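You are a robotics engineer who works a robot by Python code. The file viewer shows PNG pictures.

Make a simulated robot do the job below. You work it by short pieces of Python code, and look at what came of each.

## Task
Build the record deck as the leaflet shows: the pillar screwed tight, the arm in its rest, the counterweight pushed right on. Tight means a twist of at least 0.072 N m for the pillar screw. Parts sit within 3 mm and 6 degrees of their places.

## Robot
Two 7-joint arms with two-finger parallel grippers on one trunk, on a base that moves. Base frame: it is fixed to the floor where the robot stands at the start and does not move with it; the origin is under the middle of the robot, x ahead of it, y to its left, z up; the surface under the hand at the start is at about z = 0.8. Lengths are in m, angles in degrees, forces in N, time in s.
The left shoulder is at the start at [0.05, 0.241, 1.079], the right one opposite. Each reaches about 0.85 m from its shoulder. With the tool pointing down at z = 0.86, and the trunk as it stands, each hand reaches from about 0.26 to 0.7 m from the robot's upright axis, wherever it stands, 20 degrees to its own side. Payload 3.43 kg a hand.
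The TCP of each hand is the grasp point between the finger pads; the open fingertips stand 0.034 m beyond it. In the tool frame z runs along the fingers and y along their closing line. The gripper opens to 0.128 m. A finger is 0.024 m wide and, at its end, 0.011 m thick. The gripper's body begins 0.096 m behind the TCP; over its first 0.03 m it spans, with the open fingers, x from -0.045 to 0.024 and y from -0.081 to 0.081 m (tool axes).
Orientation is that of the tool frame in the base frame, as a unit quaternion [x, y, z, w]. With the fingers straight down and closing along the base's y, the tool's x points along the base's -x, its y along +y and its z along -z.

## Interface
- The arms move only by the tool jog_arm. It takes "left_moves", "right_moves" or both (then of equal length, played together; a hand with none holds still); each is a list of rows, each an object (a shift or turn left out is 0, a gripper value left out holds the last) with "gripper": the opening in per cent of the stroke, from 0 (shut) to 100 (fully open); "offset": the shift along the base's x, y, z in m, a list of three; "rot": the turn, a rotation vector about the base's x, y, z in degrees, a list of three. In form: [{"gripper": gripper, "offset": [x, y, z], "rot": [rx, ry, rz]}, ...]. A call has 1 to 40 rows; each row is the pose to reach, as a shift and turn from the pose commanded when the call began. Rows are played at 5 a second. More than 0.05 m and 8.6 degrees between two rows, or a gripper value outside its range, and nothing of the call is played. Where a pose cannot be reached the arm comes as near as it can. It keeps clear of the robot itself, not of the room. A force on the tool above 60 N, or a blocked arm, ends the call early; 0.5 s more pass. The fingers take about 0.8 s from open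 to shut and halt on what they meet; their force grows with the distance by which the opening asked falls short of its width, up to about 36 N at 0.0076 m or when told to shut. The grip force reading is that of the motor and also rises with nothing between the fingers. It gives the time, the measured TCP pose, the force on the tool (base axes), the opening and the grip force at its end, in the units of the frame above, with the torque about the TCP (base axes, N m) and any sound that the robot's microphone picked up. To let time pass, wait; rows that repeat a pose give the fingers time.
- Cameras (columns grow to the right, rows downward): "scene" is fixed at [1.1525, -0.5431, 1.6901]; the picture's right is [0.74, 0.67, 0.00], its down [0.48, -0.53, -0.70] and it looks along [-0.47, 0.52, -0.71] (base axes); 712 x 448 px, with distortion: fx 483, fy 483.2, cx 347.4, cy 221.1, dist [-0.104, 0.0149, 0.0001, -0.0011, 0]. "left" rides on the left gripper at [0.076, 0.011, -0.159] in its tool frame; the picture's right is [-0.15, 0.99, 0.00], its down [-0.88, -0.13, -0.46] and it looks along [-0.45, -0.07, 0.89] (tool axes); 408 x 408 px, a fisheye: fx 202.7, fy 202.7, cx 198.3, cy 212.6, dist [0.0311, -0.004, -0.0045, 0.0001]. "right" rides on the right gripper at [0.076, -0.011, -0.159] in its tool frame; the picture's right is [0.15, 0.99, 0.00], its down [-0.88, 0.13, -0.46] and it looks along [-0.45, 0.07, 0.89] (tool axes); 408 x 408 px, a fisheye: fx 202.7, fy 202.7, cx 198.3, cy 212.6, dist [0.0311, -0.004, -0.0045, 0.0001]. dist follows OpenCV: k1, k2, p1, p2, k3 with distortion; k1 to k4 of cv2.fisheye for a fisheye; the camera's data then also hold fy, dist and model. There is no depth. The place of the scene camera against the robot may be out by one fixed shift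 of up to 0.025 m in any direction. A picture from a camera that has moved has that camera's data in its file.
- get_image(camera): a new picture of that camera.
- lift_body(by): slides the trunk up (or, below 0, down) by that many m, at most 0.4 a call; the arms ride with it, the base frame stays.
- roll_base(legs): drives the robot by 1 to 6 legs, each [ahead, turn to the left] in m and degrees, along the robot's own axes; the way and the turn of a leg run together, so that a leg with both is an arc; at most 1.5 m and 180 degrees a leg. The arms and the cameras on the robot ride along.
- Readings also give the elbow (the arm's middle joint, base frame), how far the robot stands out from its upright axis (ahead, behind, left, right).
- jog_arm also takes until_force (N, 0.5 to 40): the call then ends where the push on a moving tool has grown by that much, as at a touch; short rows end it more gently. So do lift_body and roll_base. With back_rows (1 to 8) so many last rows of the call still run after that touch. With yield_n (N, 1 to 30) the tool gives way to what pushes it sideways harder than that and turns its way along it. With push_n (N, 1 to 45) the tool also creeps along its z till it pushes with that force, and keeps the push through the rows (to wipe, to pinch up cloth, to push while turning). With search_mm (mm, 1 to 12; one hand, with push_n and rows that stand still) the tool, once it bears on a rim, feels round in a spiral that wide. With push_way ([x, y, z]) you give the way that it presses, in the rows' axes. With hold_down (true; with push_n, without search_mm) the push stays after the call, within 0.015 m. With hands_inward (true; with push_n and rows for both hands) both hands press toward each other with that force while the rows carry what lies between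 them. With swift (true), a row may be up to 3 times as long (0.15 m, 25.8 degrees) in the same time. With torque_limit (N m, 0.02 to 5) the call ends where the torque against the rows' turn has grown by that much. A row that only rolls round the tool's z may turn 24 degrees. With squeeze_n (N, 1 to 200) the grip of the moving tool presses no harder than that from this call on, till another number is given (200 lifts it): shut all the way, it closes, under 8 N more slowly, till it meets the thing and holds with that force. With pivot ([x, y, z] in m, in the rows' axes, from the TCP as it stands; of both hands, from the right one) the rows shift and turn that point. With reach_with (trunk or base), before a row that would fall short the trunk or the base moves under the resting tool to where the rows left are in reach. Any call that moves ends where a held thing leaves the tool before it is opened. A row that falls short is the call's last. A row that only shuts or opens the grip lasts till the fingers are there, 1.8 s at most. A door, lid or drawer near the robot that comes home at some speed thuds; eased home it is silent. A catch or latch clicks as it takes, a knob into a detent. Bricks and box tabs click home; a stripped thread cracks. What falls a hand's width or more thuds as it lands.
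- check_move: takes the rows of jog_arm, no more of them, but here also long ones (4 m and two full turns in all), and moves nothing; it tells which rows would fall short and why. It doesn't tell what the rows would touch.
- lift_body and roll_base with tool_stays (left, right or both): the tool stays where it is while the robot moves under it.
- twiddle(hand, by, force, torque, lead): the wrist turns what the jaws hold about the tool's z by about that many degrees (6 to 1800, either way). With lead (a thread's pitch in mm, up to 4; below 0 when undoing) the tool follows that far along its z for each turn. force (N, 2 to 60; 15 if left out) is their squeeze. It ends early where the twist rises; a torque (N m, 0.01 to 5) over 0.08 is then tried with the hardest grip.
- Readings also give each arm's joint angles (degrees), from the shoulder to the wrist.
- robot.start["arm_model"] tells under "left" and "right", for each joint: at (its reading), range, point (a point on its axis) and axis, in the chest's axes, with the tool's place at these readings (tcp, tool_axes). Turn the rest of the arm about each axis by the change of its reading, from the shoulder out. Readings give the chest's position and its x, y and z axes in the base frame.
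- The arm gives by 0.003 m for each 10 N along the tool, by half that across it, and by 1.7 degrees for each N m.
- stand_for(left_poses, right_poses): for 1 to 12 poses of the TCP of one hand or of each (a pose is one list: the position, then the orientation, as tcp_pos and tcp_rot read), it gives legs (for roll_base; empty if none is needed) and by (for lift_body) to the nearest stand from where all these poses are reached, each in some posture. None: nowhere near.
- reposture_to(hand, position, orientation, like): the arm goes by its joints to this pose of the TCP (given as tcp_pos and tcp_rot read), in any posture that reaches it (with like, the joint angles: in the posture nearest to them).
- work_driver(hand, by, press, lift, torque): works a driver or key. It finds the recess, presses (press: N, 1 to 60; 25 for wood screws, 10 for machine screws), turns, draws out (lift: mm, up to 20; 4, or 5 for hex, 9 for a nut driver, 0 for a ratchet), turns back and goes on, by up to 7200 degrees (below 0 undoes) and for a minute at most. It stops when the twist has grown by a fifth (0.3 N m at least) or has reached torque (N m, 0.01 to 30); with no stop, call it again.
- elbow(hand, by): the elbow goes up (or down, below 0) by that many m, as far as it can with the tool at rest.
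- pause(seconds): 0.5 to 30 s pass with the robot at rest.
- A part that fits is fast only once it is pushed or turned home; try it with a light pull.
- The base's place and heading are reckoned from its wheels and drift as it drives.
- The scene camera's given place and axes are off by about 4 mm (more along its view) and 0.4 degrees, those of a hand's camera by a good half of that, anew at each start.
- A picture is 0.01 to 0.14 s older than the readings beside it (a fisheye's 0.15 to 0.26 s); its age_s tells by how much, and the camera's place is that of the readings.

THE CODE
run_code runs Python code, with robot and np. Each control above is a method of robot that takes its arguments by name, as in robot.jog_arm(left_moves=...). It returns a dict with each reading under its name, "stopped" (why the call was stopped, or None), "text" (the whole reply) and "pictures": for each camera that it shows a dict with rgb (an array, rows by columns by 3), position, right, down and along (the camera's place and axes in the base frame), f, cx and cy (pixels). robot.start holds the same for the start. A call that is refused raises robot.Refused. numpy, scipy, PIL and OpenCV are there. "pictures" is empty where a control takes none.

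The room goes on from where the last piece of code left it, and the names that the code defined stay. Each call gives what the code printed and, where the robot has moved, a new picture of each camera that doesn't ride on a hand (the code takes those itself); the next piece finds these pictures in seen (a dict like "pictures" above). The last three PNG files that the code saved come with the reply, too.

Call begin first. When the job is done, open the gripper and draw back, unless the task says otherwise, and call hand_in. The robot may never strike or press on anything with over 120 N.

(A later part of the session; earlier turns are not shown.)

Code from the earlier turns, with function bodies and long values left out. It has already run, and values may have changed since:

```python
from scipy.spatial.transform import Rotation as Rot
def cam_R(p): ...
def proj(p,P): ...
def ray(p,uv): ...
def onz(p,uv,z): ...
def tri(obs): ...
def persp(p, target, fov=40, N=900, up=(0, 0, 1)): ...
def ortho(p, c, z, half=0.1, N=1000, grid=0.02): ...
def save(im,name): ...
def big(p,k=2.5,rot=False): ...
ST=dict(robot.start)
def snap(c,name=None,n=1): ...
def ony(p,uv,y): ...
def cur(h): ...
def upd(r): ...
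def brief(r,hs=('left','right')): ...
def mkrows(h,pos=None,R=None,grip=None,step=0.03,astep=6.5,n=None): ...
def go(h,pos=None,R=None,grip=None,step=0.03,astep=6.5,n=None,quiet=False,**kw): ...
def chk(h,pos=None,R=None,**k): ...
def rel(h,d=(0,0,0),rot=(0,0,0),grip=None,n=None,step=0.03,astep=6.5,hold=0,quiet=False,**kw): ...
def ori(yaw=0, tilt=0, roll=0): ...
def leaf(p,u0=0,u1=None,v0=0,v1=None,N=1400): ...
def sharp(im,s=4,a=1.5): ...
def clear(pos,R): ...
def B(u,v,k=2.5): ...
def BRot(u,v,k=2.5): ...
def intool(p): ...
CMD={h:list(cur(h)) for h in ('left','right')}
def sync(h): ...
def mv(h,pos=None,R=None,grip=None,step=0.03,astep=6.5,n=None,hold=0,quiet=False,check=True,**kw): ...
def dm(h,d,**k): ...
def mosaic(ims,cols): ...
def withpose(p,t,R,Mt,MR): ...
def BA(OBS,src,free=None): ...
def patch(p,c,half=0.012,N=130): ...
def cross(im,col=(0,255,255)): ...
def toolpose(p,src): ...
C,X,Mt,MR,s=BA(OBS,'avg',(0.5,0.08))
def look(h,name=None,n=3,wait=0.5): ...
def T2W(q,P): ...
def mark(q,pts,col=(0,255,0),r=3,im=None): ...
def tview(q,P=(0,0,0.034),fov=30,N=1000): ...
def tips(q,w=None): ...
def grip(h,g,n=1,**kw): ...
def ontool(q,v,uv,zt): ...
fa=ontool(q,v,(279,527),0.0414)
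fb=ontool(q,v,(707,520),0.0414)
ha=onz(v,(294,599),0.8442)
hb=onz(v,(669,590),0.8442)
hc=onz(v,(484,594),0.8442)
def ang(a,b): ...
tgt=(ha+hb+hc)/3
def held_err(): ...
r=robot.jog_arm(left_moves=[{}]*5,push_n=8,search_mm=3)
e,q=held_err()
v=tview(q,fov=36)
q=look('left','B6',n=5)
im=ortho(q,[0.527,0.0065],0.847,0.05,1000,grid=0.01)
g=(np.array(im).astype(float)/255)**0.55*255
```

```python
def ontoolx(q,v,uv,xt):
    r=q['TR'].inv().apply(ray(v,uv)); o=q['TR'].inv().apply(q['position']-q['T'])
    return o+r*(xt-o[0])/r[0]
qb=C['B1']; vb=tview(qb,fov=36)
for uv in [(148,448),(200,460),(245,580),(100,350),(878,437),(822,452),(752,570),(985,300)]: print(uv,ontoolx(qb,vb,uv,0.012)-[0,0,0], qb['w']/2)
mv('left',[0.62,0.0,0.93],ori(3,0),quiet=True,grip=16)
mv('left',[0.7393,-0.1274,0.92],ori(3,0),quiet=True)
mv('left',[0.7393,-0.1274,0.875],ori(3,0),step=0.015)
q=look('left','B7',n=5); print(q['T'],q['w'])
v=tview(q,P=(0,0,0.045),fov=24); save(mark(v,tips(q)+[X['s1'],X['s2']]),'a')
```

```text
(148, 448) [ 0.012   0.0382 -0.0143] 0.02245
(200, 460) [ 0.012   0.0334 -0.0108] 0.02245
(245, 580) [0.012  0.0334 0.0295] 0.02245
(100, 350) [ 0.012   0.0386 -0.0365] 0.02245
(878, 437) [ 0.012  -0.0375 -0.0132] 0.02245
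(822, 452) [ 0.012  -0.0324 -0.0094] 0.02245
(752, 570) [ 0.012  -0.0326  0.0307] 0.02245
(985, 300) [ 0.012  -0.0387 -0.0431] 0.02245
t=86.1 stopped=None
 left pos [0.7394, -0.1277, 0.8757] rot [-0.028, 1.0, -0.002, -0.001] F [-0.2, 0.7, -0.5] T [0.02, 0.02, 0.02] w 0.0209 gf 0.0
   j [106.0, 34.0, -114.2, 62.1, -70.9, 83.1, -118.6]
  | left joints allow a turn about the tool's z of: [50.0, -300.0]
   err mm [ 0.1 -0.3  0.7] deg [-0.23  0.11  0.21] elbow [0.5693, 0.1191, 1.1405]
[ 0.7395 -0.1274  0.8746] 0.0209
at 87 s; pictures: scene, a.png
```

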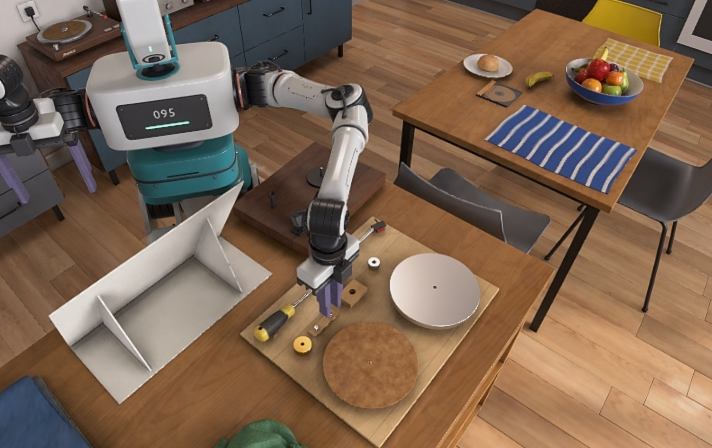

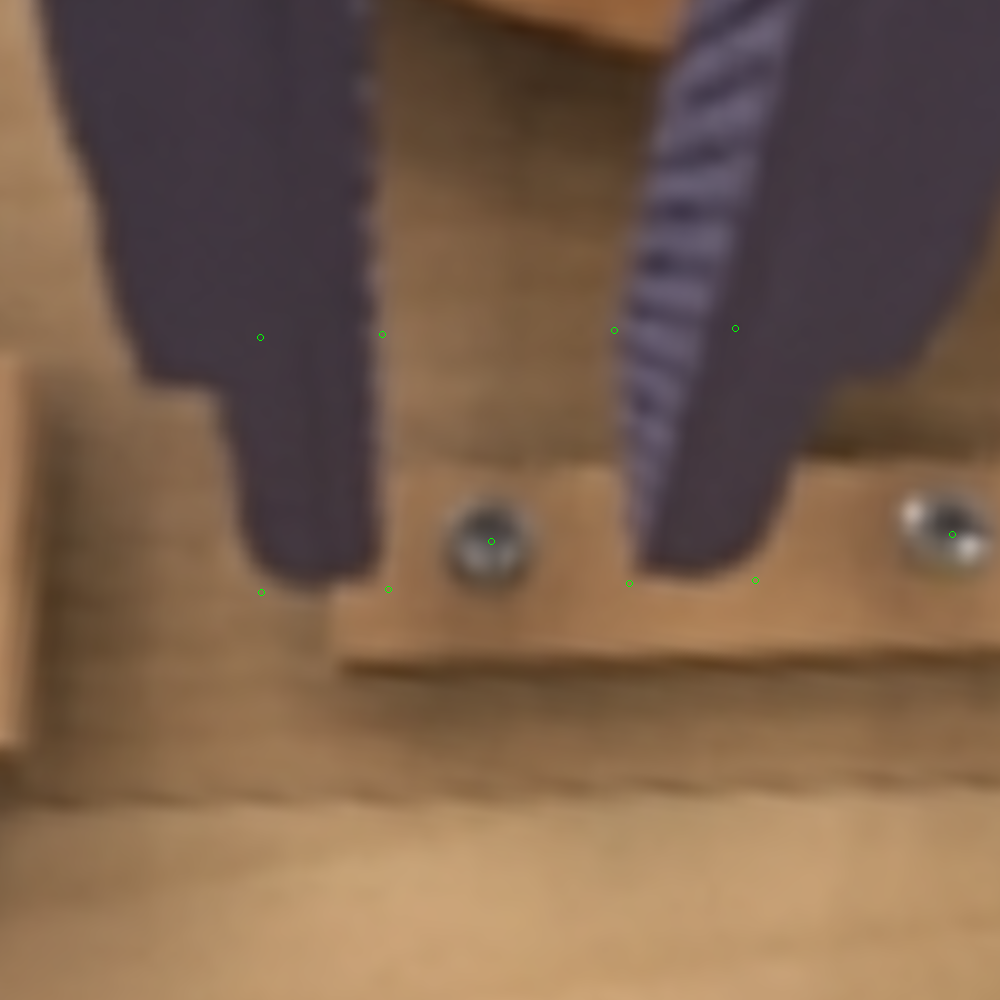

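```python
dm('left',[0,0,-0.018],step=0.009,quiet=True)
r=dm('left',[0,0,-0.016],step=0.001,until_force=2.5)
q=look('left','B8',n=5); print(q['T'],ST['left_force'])
v=tview(q,P=(0,0,0.034),fov=20); save(mark(v,tips(q)+[X['s1'],X['s2'],T2W(q,[0,0,0.034]),T2W(q,[0,0,0.026])]),'a')
```

```text
t=91.0 stopped=stopped in row 14 (left hand): the force on the tool changed by as much as was asked; the commanded pose now lies on the row's line, as far along as the tool got
 left pos [0.74, -0.1273, 0.8471] rot [-0.028, 1.0, -0.002, -0.001] F [0.2, 0.5, 0.8] T [0.02, 0.04, -0.02] w 0.0209 gf 0.2
   j [103.3, 34.3, -114.4, 62.6, -72.1, 80.3, -118.3]
  | left joints allow a turn about the tool's z of: [50.0, -300.0]
  | stopped in row 14 (left hand): the force on the tool changed by as much as was asked; the commanded pose now lies on the row's line, as far along as the tool got
   err mm [0. 0. 0.] deg [0. 0. 0.] elbow [0.5724, 0.1175, 1.1269]
[ 0.7402 -0.1277  0.8474] [-0.8, 0.0, -0.1]
at 91 s; pictures: scene, a.png
```

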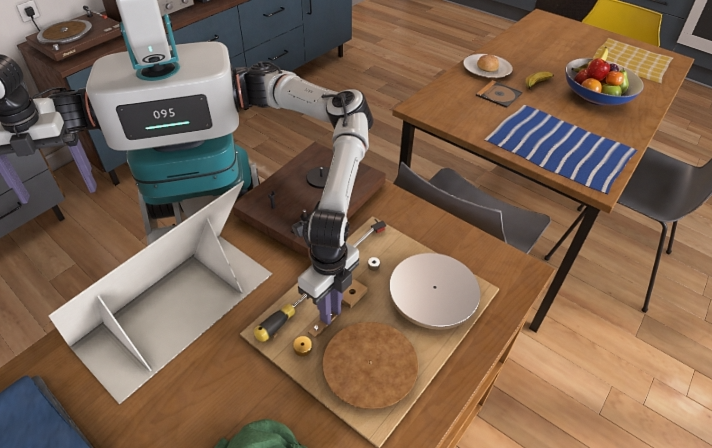

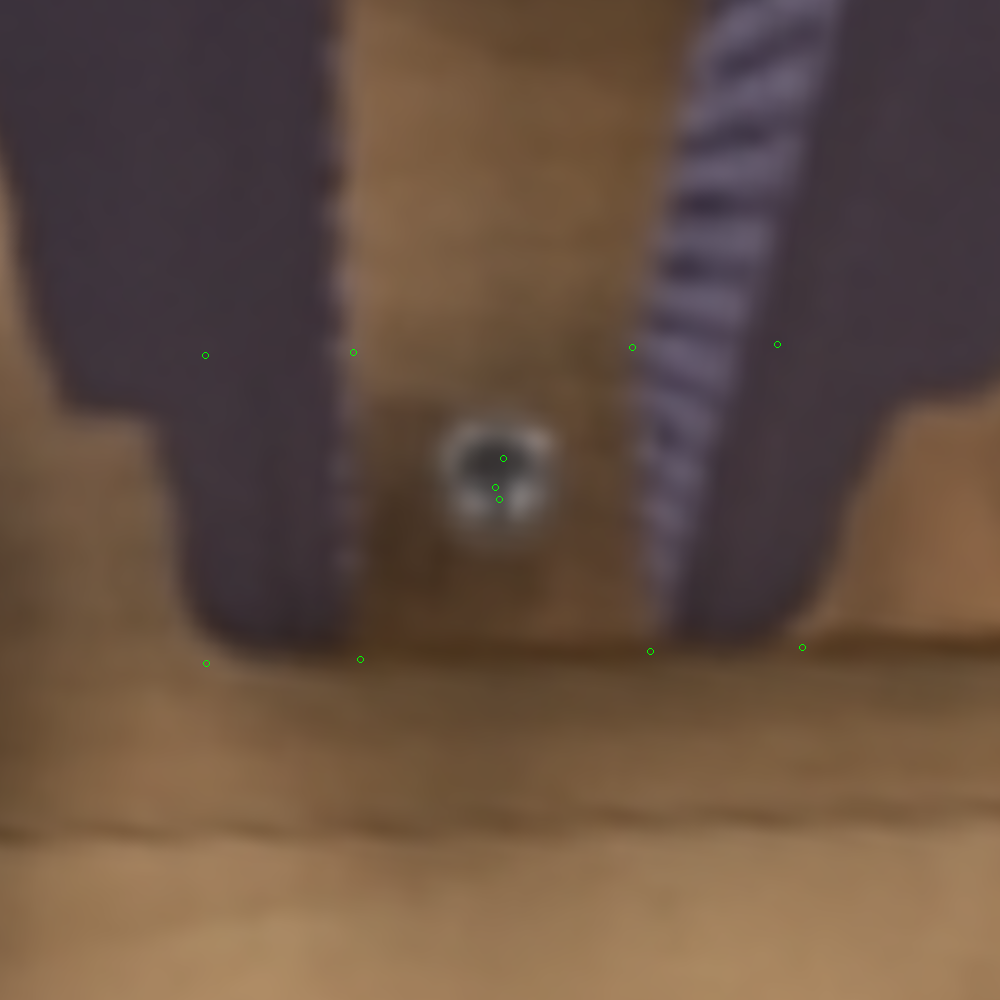

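```python
dm('left',[0,0,0.0015],quiet=True)
q=look('left',n=1); print(q['T'])
grip('left',0,squeeze_n=25)
q=look('left','B9',n=3); print(q['T']); zg=q['T'][2]
v0=tview(q,P=(0,0,0.034),fov=20,N=600)
dm('left',[0,0,0.02],step=0.004,until_force=6)
dm('left',[0,0,0.04],quiet=True)
q=look('left','B10',n=5); print(q['T'],ST['left_force'])
v=tview(q,P=(0,0,0.034),fov=20,N=600)
S=snap('scene',n=6); vs=persp(S,q['T']+[0,0,-0.05],fov=9,N=600)
save(mosaic([v0['rgb'],mark(v,[T2W(q,[0,0,z]) for z in (0.028,0.031,0.034,0.041)]),vs['rgb']],3),'a')
```

```text
[ 0.7399 -0.1268  0.8478]
t=93.4 stopped=None
 left pos [0.7402, -0.1262, 0.8483] rot [-0.027, 1.0, 0.001, -0.003] F [0.5, 0.4, 0.5] T [0.01, 0.0, 0.02] w 0.008 gf 26.2
   j [103.2, 33.8, -114.3, 61.7, -71.8, 81.0, -118.7]
  | left joints allow a turn about the tool's z of: [50.0, -300.0]
[ 0.7406 -0.1276  0.8482]
t=95.5 stopped=None
 left pos [0.7412, -0.1282, 0.8686] rot [-0.027, 1.0, 0.0, -0.003] F [0.2, -0.7, 0.2] T [0.01, -0.04, 0.01] w 0.0079 gf 25.7
   j [104.9, 33.6, -113.6, 61.1, -71.4, 83.3, -119.0]
  | left joints allow a turn about the tool's z of: [50.0, -300.0]
   err mm [ 1.2 -0.9  0. ] deg [ 0.22  0.24 -0.12] elbow [0.5657, 0.1158, 1.1345]
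[ 0.7403 -0.1268  0.9083] [-0.2, 0.0, 0.9]
at 97 s; pictures: scene, a.png
```

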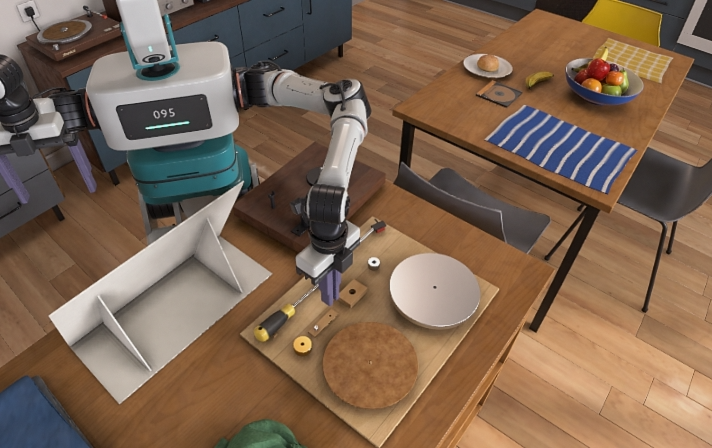

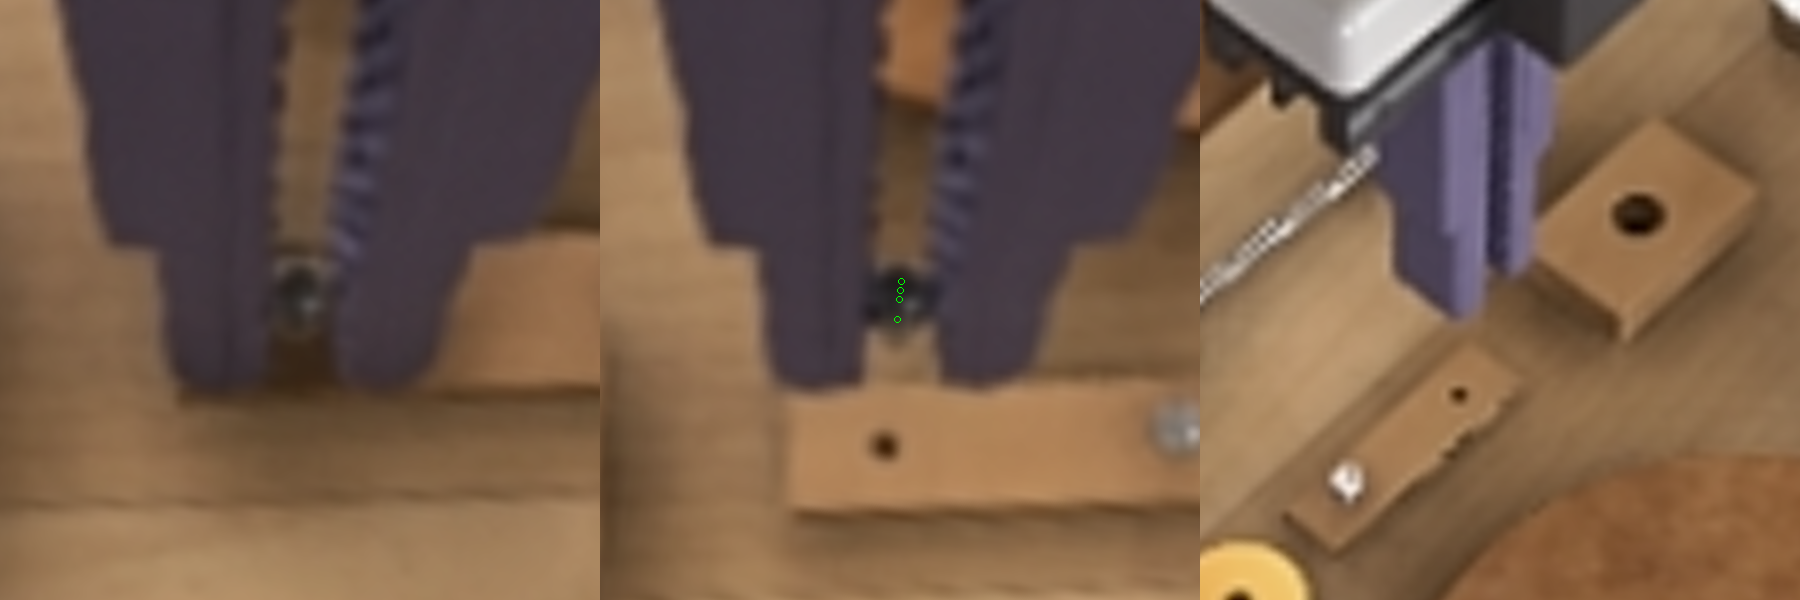

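```python
def ontool(q,v,uv,zt):
    r=q['TR'].inv().apply(ray(v,uv)); o=q['TR'].inv().apply(q['position']-q['T'])
    return o+r*(zt-o[2])/r[2]
print('head in tool',ontool(q,v,(298,296),0.0305))
mv('left',[0.70,-0.06,0.96],ori(3,0),quiet=True)
mv('left',[0.60,0.06,0.96],ori(97,0),quiet=True)
mv('left',[0.524,0.045,0.955],ori(97,0),quiet=True)
mv('left',[0.5228,0.0445,0.905],ori(97,0),step=0.012,until_force=3)
q=look('left','B11',n=5); print(q['T'])
def gam(im,g=0.6): 
    im=np.array(im); return ((im/255.)**g*255).astype(np.uint8)
v=tview(q,P=(0,0,0.045),fov=24); v['rgb']=gam(v['rgb'])
FL=np.array([0.5236,0.0366,0.8475]); FR=np.array([0.5309,-0.0229,0.8475])
save(mark(v,[T2W(q,[0,0,z]) for z in (0.028,0.031,0.034,0.041)]+[FL,FR,(FL+FR)/2+[0,0,0.044]]),'a')
```

```text
head in tool [0.0009 0.0004 0.0305]
t=105.1 stopped=None
 left pos [0.5222, 0.0443, 0.9043] rot [0.747, -0.665, 0.0, 0.0] F [-0.1, 0.3, 0.1] T [0.0, 0.01, 0.01] w 0.0079 gf 26.0
   j [135.1, 77.3, -123.0, 132.6, -75.6, 92.2, 3.6]
  | left joints allow a turn about the tool's z of: [170.0, -170.0]
   err mm [-0.6 -0.2 -0.7] deg [-0.   -0.   -0.35] elbow [0.4864, 0.3434, 1.1242]
[0.523  0.0434 0.9042]
at 106 s; pictures: scene, a.png
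```

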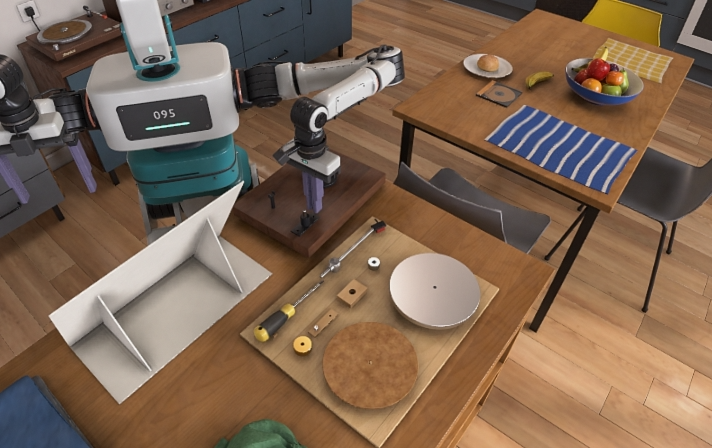

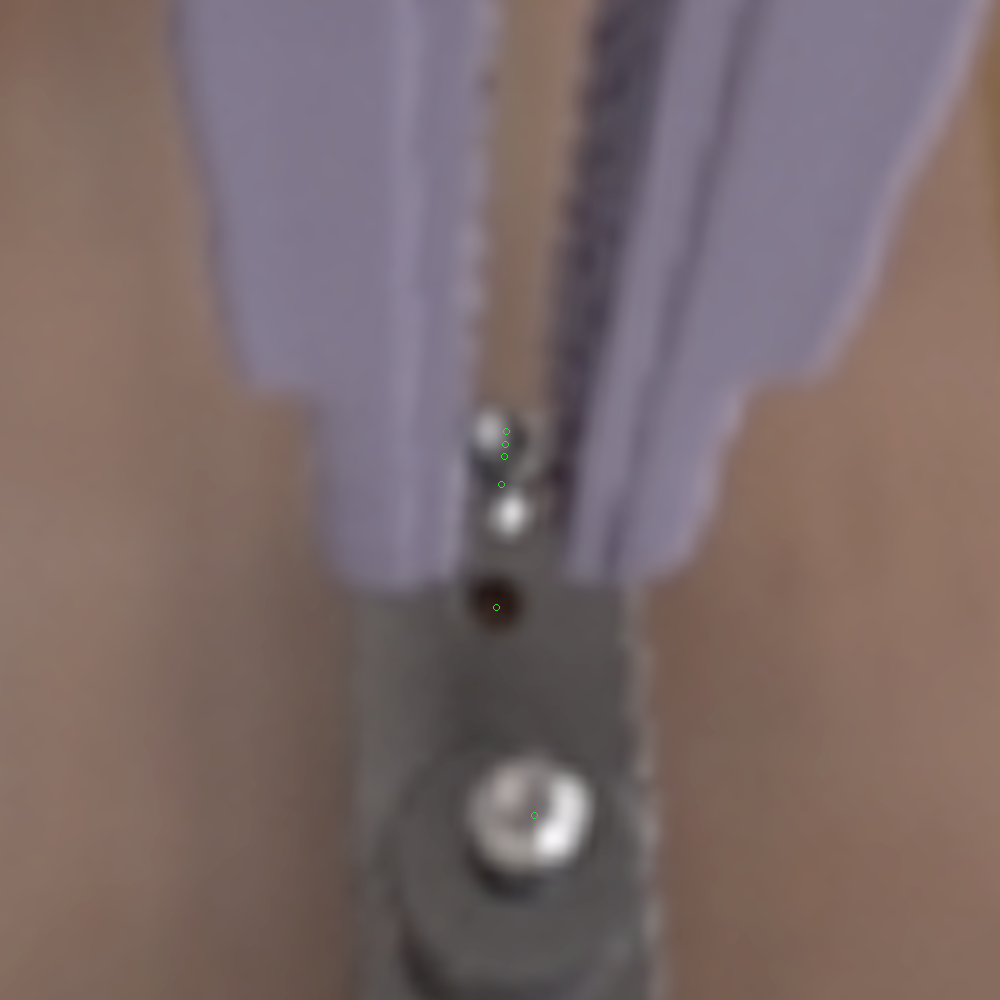

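```python
def blob(q,c,half=0.006,N=61,dark=True,it=3):
    c=np.array(c,float)
    for i in range(it):
        g=patch(q,c,half,N).astype(float).mean(2)
        s=(np.arange(N)-(N-1)/2)*2*half/N; U,V=np.meshgrid(s,s); rr=np.hypot(U,V)
        bg=np.median(g[(rr>half*0.75)&(rr<half)])
        w=(bg-g) if dark else (g-bg); w=np.clip(w-0.35*w[rr<half*0.75].max(),0,None)*(rr<half*0.8)
        c=c+[-(w*V).sum()/w.sum(),-(w*U).sum()/w.sum(),0]
    return c
bl=blob(C['B6'],FL); br=blob(C['B6'],FR); print(bl,br,bl-br)
print(blob(q,FL),blob(q,FR),blob(q,FL)-blob(q,FR))
DFL=np.array([-0.0073,0.0595,0])
TIP=np.array([0.0006,0.0002,0.0405])
def screw_err(ref,dv,n=3):
    q=look('left',n=n); b=blob(q,ref); e=b+dv-T2W(q,TIP); return e,q,b
e,q,b=screw_err(FR,DFL); print(e,b)
dm('left',[e[0],e[1],-0.012],step=0.004,quiet=True,until_force=2.5)
for i in range(4):
    e,q,b=screw_err(FR,DFL); print(e,b)
    if np.hypot(e[0],e[1])<0.0003: break
    dm('left',[e[0],e[1],0],quiet=True)
v=tview(q,P=(0,0,0.045),fov=24); v['rgb']=gam(v['rgb'])
save(mark(v,[T2W(q,TIP),b+DFL]),'a')
```

```text
[0.524  0.0373 0.8475] [ 0.5313 -0.0224  0.8475] [-0.0073  0.0596  0.    ]
[0.5234 0.0372 0.8475] [ 0.5298 -0.0229  0.8475] [-0.0064  0.0601  0.    ]
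[ 0.0001 -0.006  -0.0163] [ 0.5301 -0.0227  0.8475]
[ 0.0004 -0.0002 -0.005 ] [ 0.5308 -0.0232  0.8475]
[-0.0007 -0.0003 -0.0053] [ 0.5309 -0.0211  0.8475]
[-0.0006 -0.0002 -0.0053] [ 0.531  -0.021   0.8475]
[ 0.0014  0.0001 -0.0038] [ 0.5309 -0.0236  0.8475]
at 111 s; pictures: scene, a.png
```

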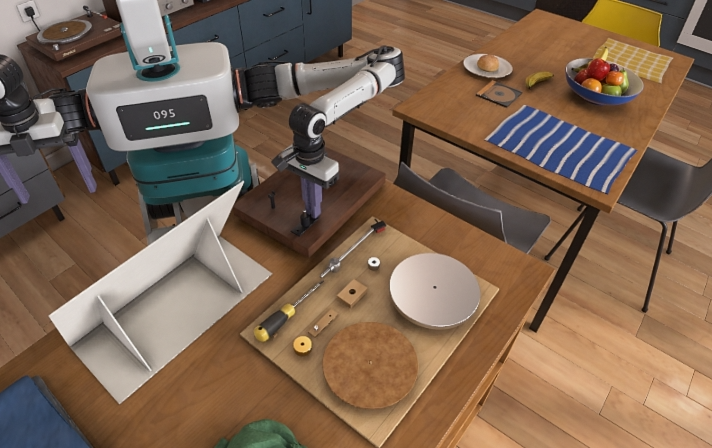

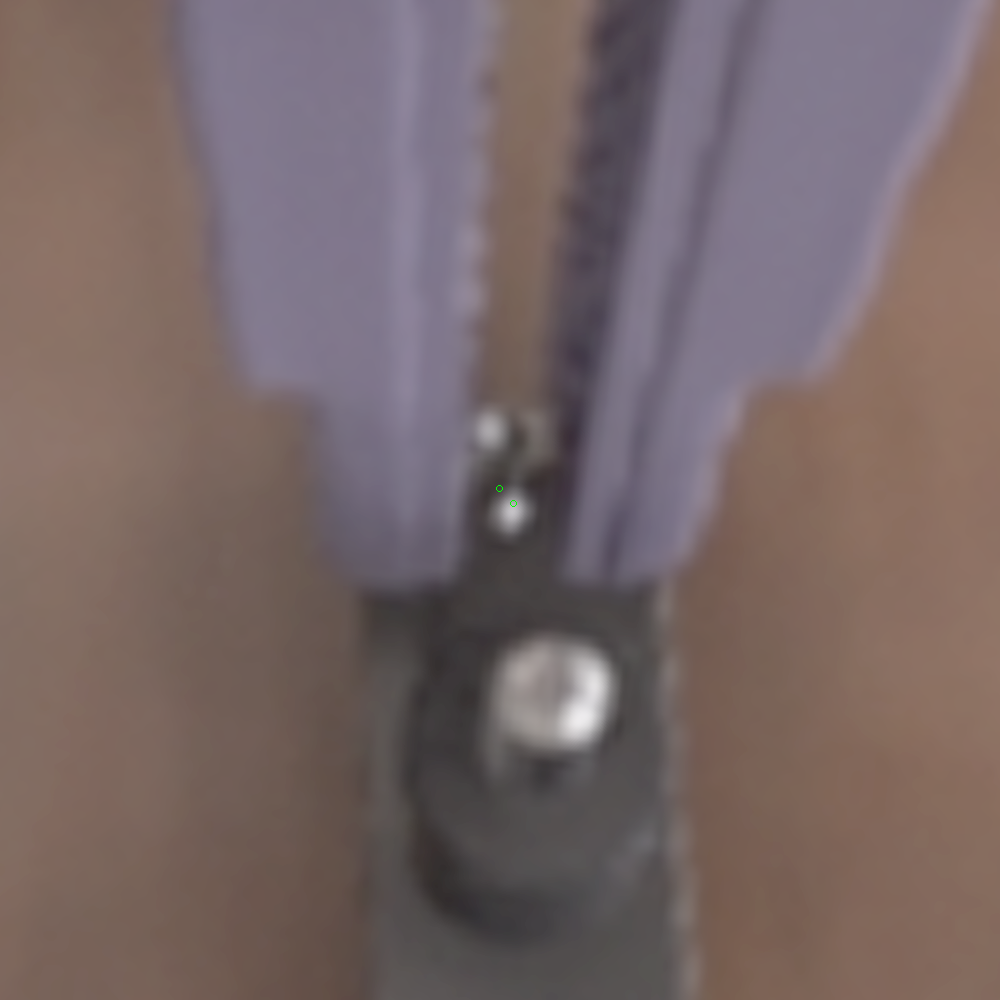

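```python
for i in range(4):
    e,q,b=screw_err(FR,DFL); print(e,b,q['T'])
    if np.hypot(e[0],e[1])<0.0005: break
    dm('left',[0.7*e[0],0.7*e[1],0],quiet=True)
r=dm('left',[0,0,-0.011],step=0.0007,until_force=2.5)
e,q,b=screw_err(FR,DFL); print(e,b,q['T'])
v=tview(q,P=(0,0,0.045),fov=24); v['rgb']=gam(v['rgb'])
save(mark(v,[T2W(q,TIP),b+DFL]),'a')
```

```text
[-0.0006  0.0001 -0.0047] [ 0.5304 -0.0235  0.8475] [0.5239 0.0365 0.8927]
[-0.0003  0.0001 -0.0047] [ 0.5307 -0.0236  0.8475] [0.5239 0.0365 0.8927]
t=116.1 stopped=stopped in row 16 (left hand): the force on the tool changed by as much as was asked; the commanded pose now lies on the row's line, as far along as the tool got
 left pos [0.5235, 0.0378, 0.8838] rot [0.747, -0.664, -0.001, 0.0] F [0.0, 0.1, 0.0] T [-0.01, 0.04, 0.0] w 0.0079 gf 25.7
   j [131.6, 76.3, -124.1, 133.0, -78.8, 88.7, 4.5]
  | left joints allow a turn about the tool's z of: [170.0, -170.0]
  | stopped in row 16 (left hand): the force on the tool changed by as much as was asked; the commanded pose now lies on the row's line, as far along as the tool got
   err mm [0. 0. 0.] deg [0. 0. 0.] elbow [0.4937, 0.3351, 1.1216]
[-0.0003  0.      0.0044] [ 0.5301 -0.0223  0.8475] [0.5234 0.0377 0.8836]
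at 117 s; pictures: scene, a.png
```

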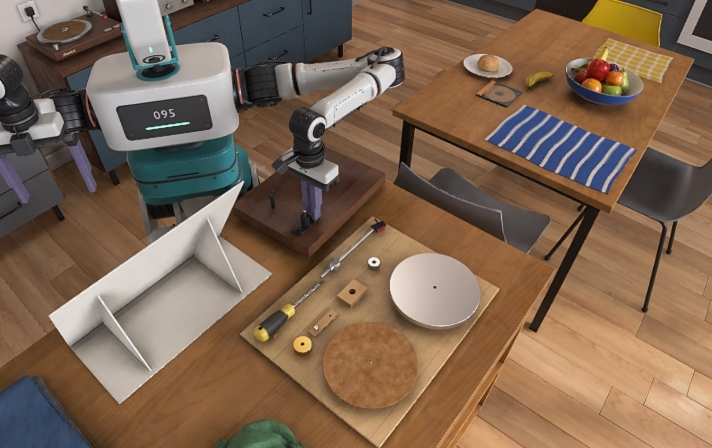

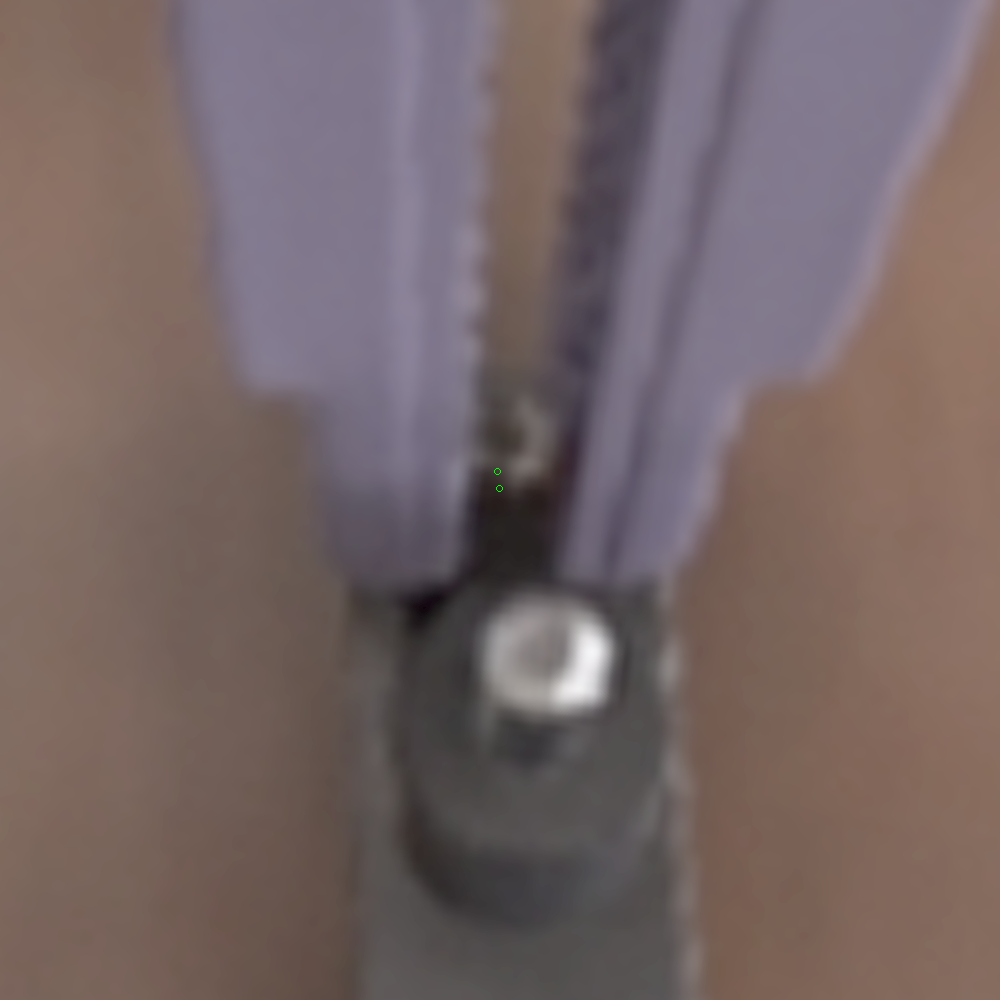

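```python
def roll(h,deg,n=None,dz=0,**kw):
    # turn about the tool's own z; positive = clockwise seen from behind the tool
    z=CMD[h][1].apply([0,0,1]); n=n or int(np.ceil(abs(deg)/8))
    rows=[{'rot':(z*deg*i/n).tolist(),'offset':(z*dz*i/n).tolist()} for i in range(1,n+1)]
    r=robot.jog_arm(**{h+'_moves':rows},**kw); upd(r)
    if r['stopped'] or 'push_n' in kw: sync(h)
    else: CMD[h]=[CMD[h][0]+z*dz,Rot.from_rotvec(z*deg,degrees=True)*CMD[h][1]]
    brief(r,(h,)); return r
roll('left',90,push_n=3,torque_limit=0.1)
q=look('left',n=3); print(q['T'],ST['left_force'],ST['left_torque'])
v=tview(q,P=(0,0,0.04),fov=30,N=800); save(gam(v['rgb']),'a')
```

```text
t=119.4 stopped=None
 left pos [0.5249, 0.0359, 0.884] rot [-0.057, 0.998, -0.001, -0.001] F [0.9, -2.1, 1.9] T [-0.07, -0.01, 0.0] w 0.0079 gf 26.0
   j [123.7, 77.2, -115.5, 132.8, -79.7, 90.6, -85.3]
  | left joints allow a turn about the tool's z of: [80.0, -250.0]
[0.5246 0.036  0.8837] [2.5, -1.9, 1.9] [-0.08, -0.06, 0.0]
at 120 s; pictures: scene, a.png
```

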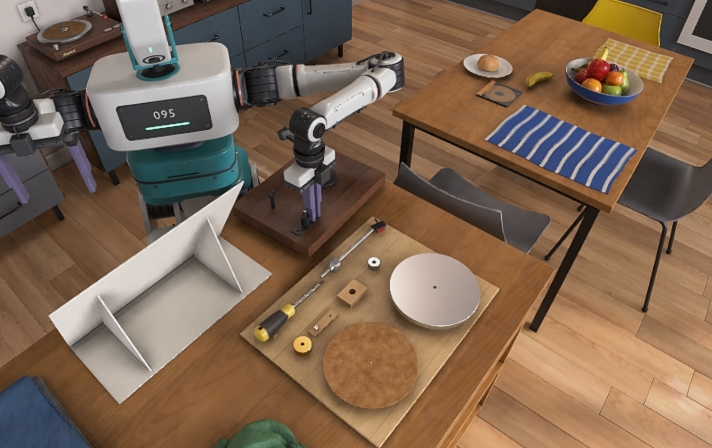

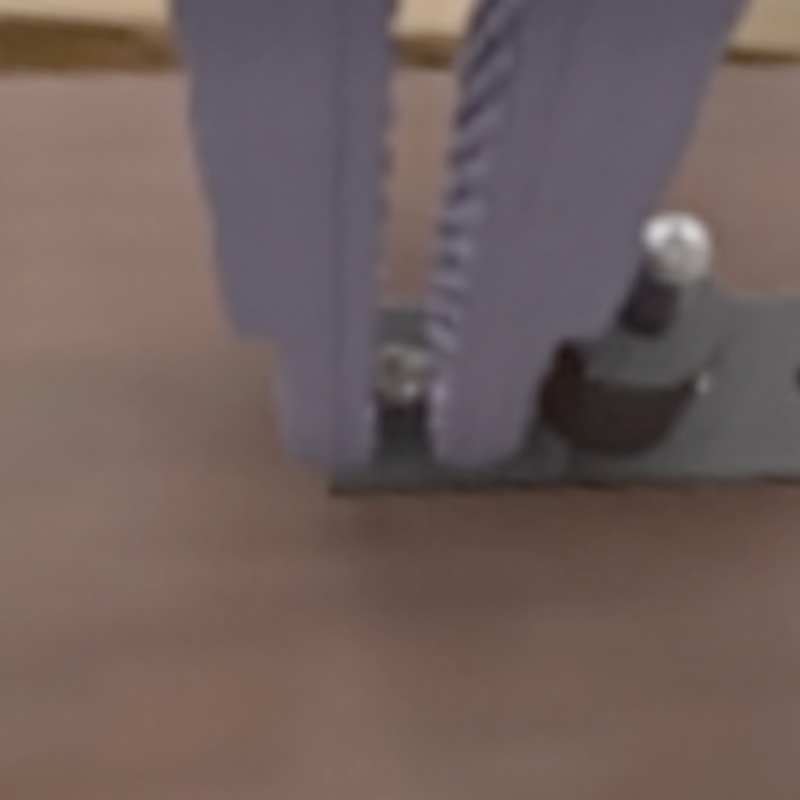

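```python
dm('left',[0.0004,-0.0003,0],quiet=True)
roll('left',75,push_n=3,torque_limit=0.1)
r=robot.pause(seconds=1); upd(r); print(r['left_force'],r['left_torque'])
r=dm('left',[0,0,0.003],step=0.0005,until_force=5)
r=robot.pause(seconds=1); upd(r); print(r['left_force'],r['left_torque'])
```

```text
t=122.0 stopped=stopped in row 7 (left hand): the torque grew by the amount asked; the commanded pose is now the measured one
 left pos [0.5232, 0.0364, 0.8838] rot [0.283, 0.959, -0.001, 0.001] F [0.0, -0.2, 0.5] T [-0.04, 0.02, 0.0] w 0.0079 gf 25.7
   j [119.5, 77.6, -111.0, 133.0, -80.3, 91.4, -124.4]
  | left joints allow a turn about the tool's z of: [40.0, -290.0]
  | stopped in row 7 (left hand): the torque grew by the amount asked; the commanded pose is now the measured one
[-0.3, -0.3, 0.6] [-0.06, 0.0, 0.01]
t=124.8 stopped=stopped in row 6 (left hand): the force on the tool changed by as much as was asked; the commanded pose now lies on the row's line, as far along as the tool got
 left pos [0.5232, 0.0364, 0.8838] rot [0.283, 0.959, -0.001, 0.001] F [-0.3, 0.5, -0.7] T [-0.03, 0.02, 0.0] w 0.0079 gf 25.3
   j [119.4, 77.6, -110.9, 132.9, -80.3, 91.4, -124.4]
  | left joints allow a turn about the tool's z of: [40.0, -290.0]
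  | stopped in row 6 (left hand): the force on the tool changed by as much as was asked; the commanded pose now lies on the row's line, as far along as the tool got
   err mm [0. 0. 0.] deg [0. 0. 0.] elbow [0.4957, 0.3376, 1.1081]
[-1.4, -2.4, -0.5] [-0.04, 0.03, 0.07]
at 126 s; pictures: scene
```

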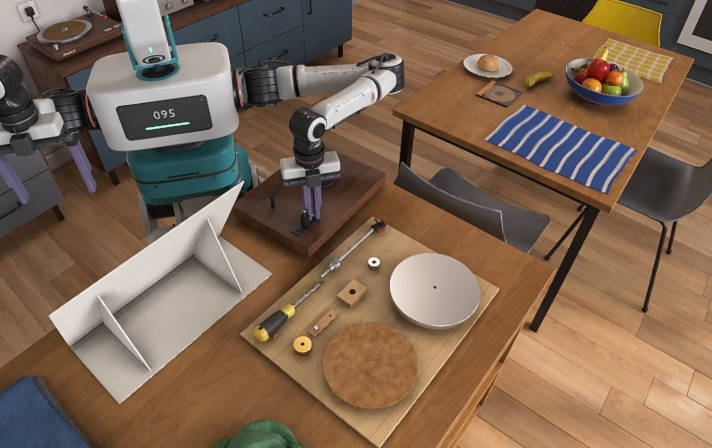

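```python
roll('left',-16)
grip('left',8.5)
dm('left',[0,0,0.012],step=0.003,until_force=5)
dm('left',[0,0,0.05],quiet=True)
mv('left',[0.60,0.04,0.945],ori(7,0),quiet=True,grip=16)
mv('left',[0.585,0.04,0.90],ori(7,20),quiet=True)
q=look('left','B12',n=5); print(q['position'])
v=persp(q,[0.527,0.0065,0.85],fov=30,N=1000); save(gam(v['rgb']),'a')
```

```text
t=126.5 stopped=None
 left pos [0.5232, 0.0367, 0.8838] rot [0.15, 0.989, 0.0, 0.0] F [-3.1, 0.6, 2.8] T [0.04, 0.1, -0.05] w 0.0079 gf 25.2
   j [118.6, 77.5, -110.1, 132.8, -80.3, 91.7, -108.6]
  | left joints allow a turn about the tool's z of: [60.0, -280.0]
t=127.2 stopped=None
 left pos [0.5251, 0.0361, 0.8828] rot [0.148, 0.989, 0.0, 0.001] F [0.2, 1.0, -0.6] T [0.02, 0.0, 0.0] w 0.011 gf 0.0
   j [118.6, 77.5, -110.1, 132.8, -80.3, 91.7, -108.6]
  | left joints allow a turn about the tool's z of: [60.0, -280.0]
t=128.6 stopped=None
 left pos [0.5236, 0.0361, 0.8957] rot [0.148, 0.989, -0.002, 0.0] F [-0.3, 0.4, 0.0] T [0.01, 0.0, -0.03] w 0.011 gf 0.0
   j [119.7, 77.4, -108.7, 132.4, -78.4, 93.4, -108.6]
  | left joints allow a turn about the tool's z of: [60.0, -280.0]
   err mm [ 0.4 -0.3 -0.1] deg [-0.08  0.11 -0.14] elbow [0.4951, 0.3352, 1.1072]
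[0.4615 0.0345 1.0253]
at 133 s; pictures: scene, a.png
```

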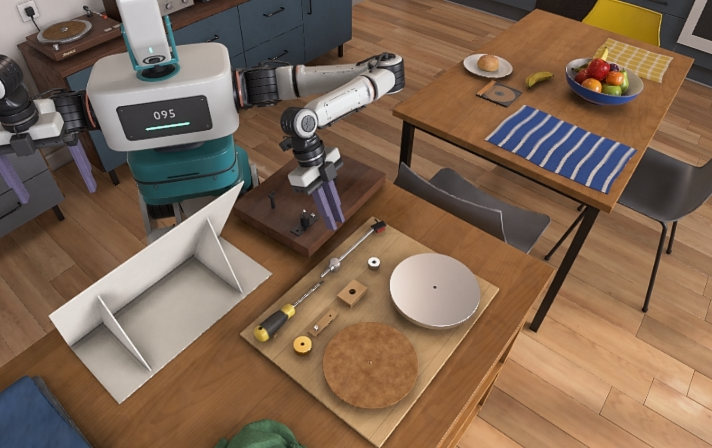

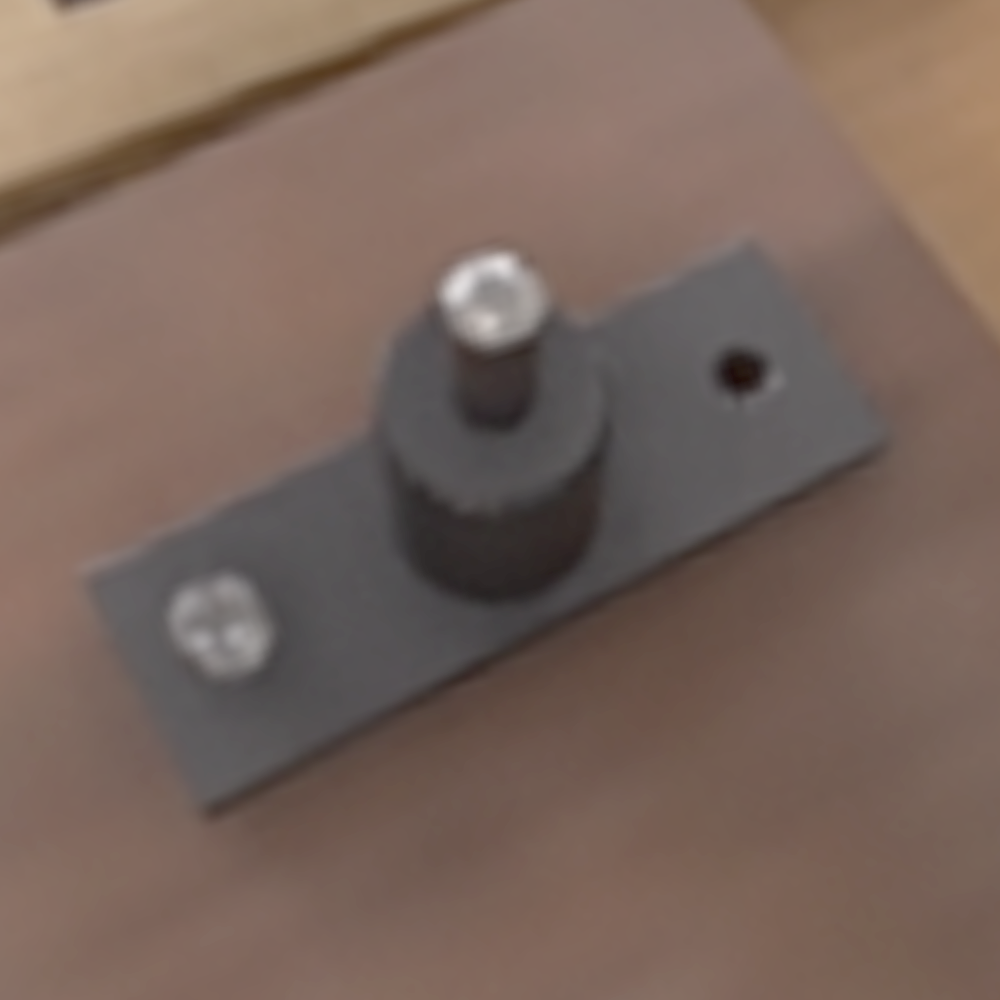

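```python
mv('left',[0.62,0.02,0.94],ori(3,0),quiet=True)
mv('left',[0.7414,-0.1726,0.92],ori(3,0),quiet=True)
mv('left',[0.7414,-0.1726,0.857],ori(3,0),step=0.012)
r=dm('left',[0,0,-0.014],step=0.001,until_force=2.5)
q=look('left','B13',n=5); print(q['T'],ST['left_force'])
v=tview(q,P=(0,0,0.034),fov=20,N=800); save(mark(v,tips(q)+[X['s2'],T2W(q,[0,0,0.034]),T2W(q,[0,0,0.029])]),'a')
```

```text
t=137.5 stopped=None
 left pos [0.7423, -0.1731, 0.8563] rot [-0.027, 1.0, 0.001, 0.001] F [-0.7, 0.8, 0.3] T [-0.01, -0.02, -0.02] w 0.02 gf 0.1
   j [99.0, 25.7, -106.8, 51.2, -75.7, 85.2, -119.1]
  | left joints allow a turn about the tool's z of: [50.0, -300.0]
   err mm [ 0.9 -0.5 -0.7] deg [ 0.12 -0.11  0.09] elbow [0.5649, 0.0683, 1.1112]
t=140.4 stopped=stopped in row 12 (left hand): the force on the tool changed by as much as was asked; the commanded pose now lies on the row's line, as far along as the tool got
 left pos [0.7426, -0.1721, 0.8462] rot [-0.027, 1.0, 0.0, 0.001] F [-0.4, -0.5, 0.4] T [-0.02, -0.04, 0.01] w 0.02 gf 0.1
   j [100.1, 25.6, -110.3, 51.6, -73.0, 83.4, -119.5]
  | left joints allow a turn about the tool's z of: [50.0, -300.0]
  | stopped in row 12 (left hand): the force on the tool changed by as much as was asked; the commanded pose now lies on the row's line, as far along as the tool got
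   err mm [0. 0. 0.] deg [0. 0. 0.] elbow [0.562, 0.0695, 1.1105]
[ 0.7426 -0.1723  0.8464] [-0.7, -0.1, -0.7]
at 141 s; pictures: scene, a.png
```

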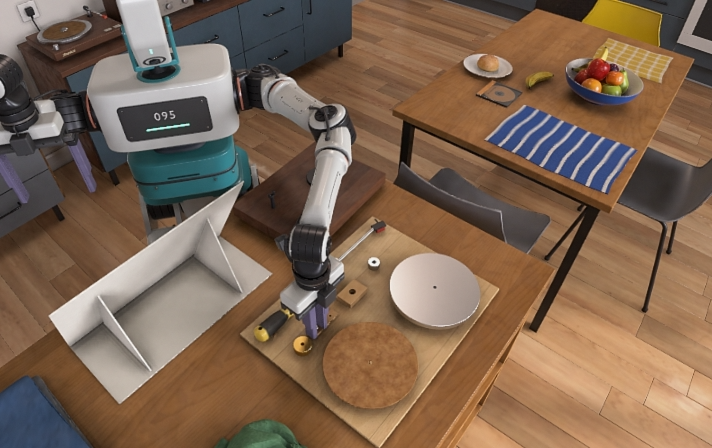

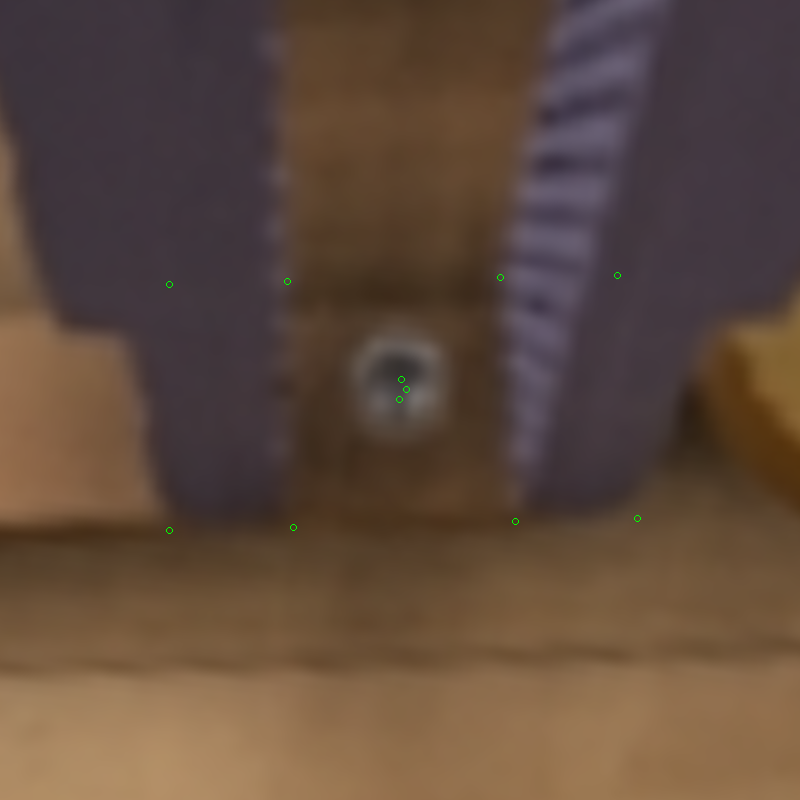

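```python
dm('left',[0,0,0.0015],quiet=True)
grip('left',0,squeeze_n=25)
q=look('left',n=1); print(q['T'])
dm('left',[0,0,0.02],step=0.004,until_force=6)
dm('left',[0,0,0.04],quiet=True)
q=look('left','B14',n=5); print(q['T'],ST['left_force'])
v0=tview(q,P=(0,0,0.034),fov=20,N=600); v0=mark(v0,[T2W(q,[0,0,z]) for z in (0.028,0.031,0.034,0.041)]); save(v0,'b')
mv('left',[0.68,-0.05,0.96],ori(10,0),quiet=True)
mv('left',[0.538,-0.021,0.955],ori(28,0),quiet=True)
mv('left',[0.5395,-0.0205,0.905],ori(28,0),step=0.012,until_force=3)
q=look('left','B15',n=5); print(q['T'])
v=tview(q,P=(0,0.01,0.045),fov=32); v['rgb']=gam(v['rgb'])
save(mark(v,[T2W(q,[0,0,z]) for z in (0.028,0.031,0.034,0.041)]+[FL+[0,0,0.008],FR,(FL+FR)/2+[0,0,0.044]]),'a')
```

```text
t=142.4 stopped=None
 left pos [0.7437, -0.1735, 0.8494] rot [-0.027, 1.0, 0.001, 0.001] F [1.2, -0.3, 1.8] T [0.01, 0.01, 0.01] w 0.008 gf 28.0
   j [100.2, 25.3, -110.1, 51.0, -73.0, 83.7, -119.6]
  | left joints allow a turn about the tool's z of: [50.0, -300.0]
[ 0.7437 -0.1736  0.8497]
t=144.6 stopped=None
 left pos [0.7421, -0.1737, 0.8686] rot [-0.027, 1.0, 0.001, 0.001] F [0.5, 0.3, -0.2] T [0.01, 0.02, 0.0] w 0.0081 gf 27.7
   j [101.8, 25.1, -109.5, 50.5, -72.6, 85.8, -119.8]
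  | left joints allow a turn about the tool's z of: [50.0, -300.0]
   err mm [-0.5 -1.6  0.9] deg [0.11 0.   0.  ] elbow [0.5662, 0.068, 1.12]
[ 0.7418 -0.1734  0.9083] [-0.1, -0.1, 0.6]
t=151.3 stopped=None
 left pos [0.5381, -0.0209, 0.906] rot [-0.243, 0.97, -0.002, 0.0] F [0.1, 0.9, 0.1] T [-0.03, 0.0, -0.02] w 0.0081 gf 28.0
   j [123.5, 63.3, -113.1, 123.8, -74.0, 88.0, -60.5]
  | left joints allow a turn about the tool's z of: [110.0, -240.0]
   err mm [-1.4 -0.4  1. ] deg [-0.22 -0.06  0.13] elbow [0.526, 0.2794, 1.1471]
[ 0.5386 -0.0218  0.9058]
at 152 s; pictures: scene, b.png, a.png
```

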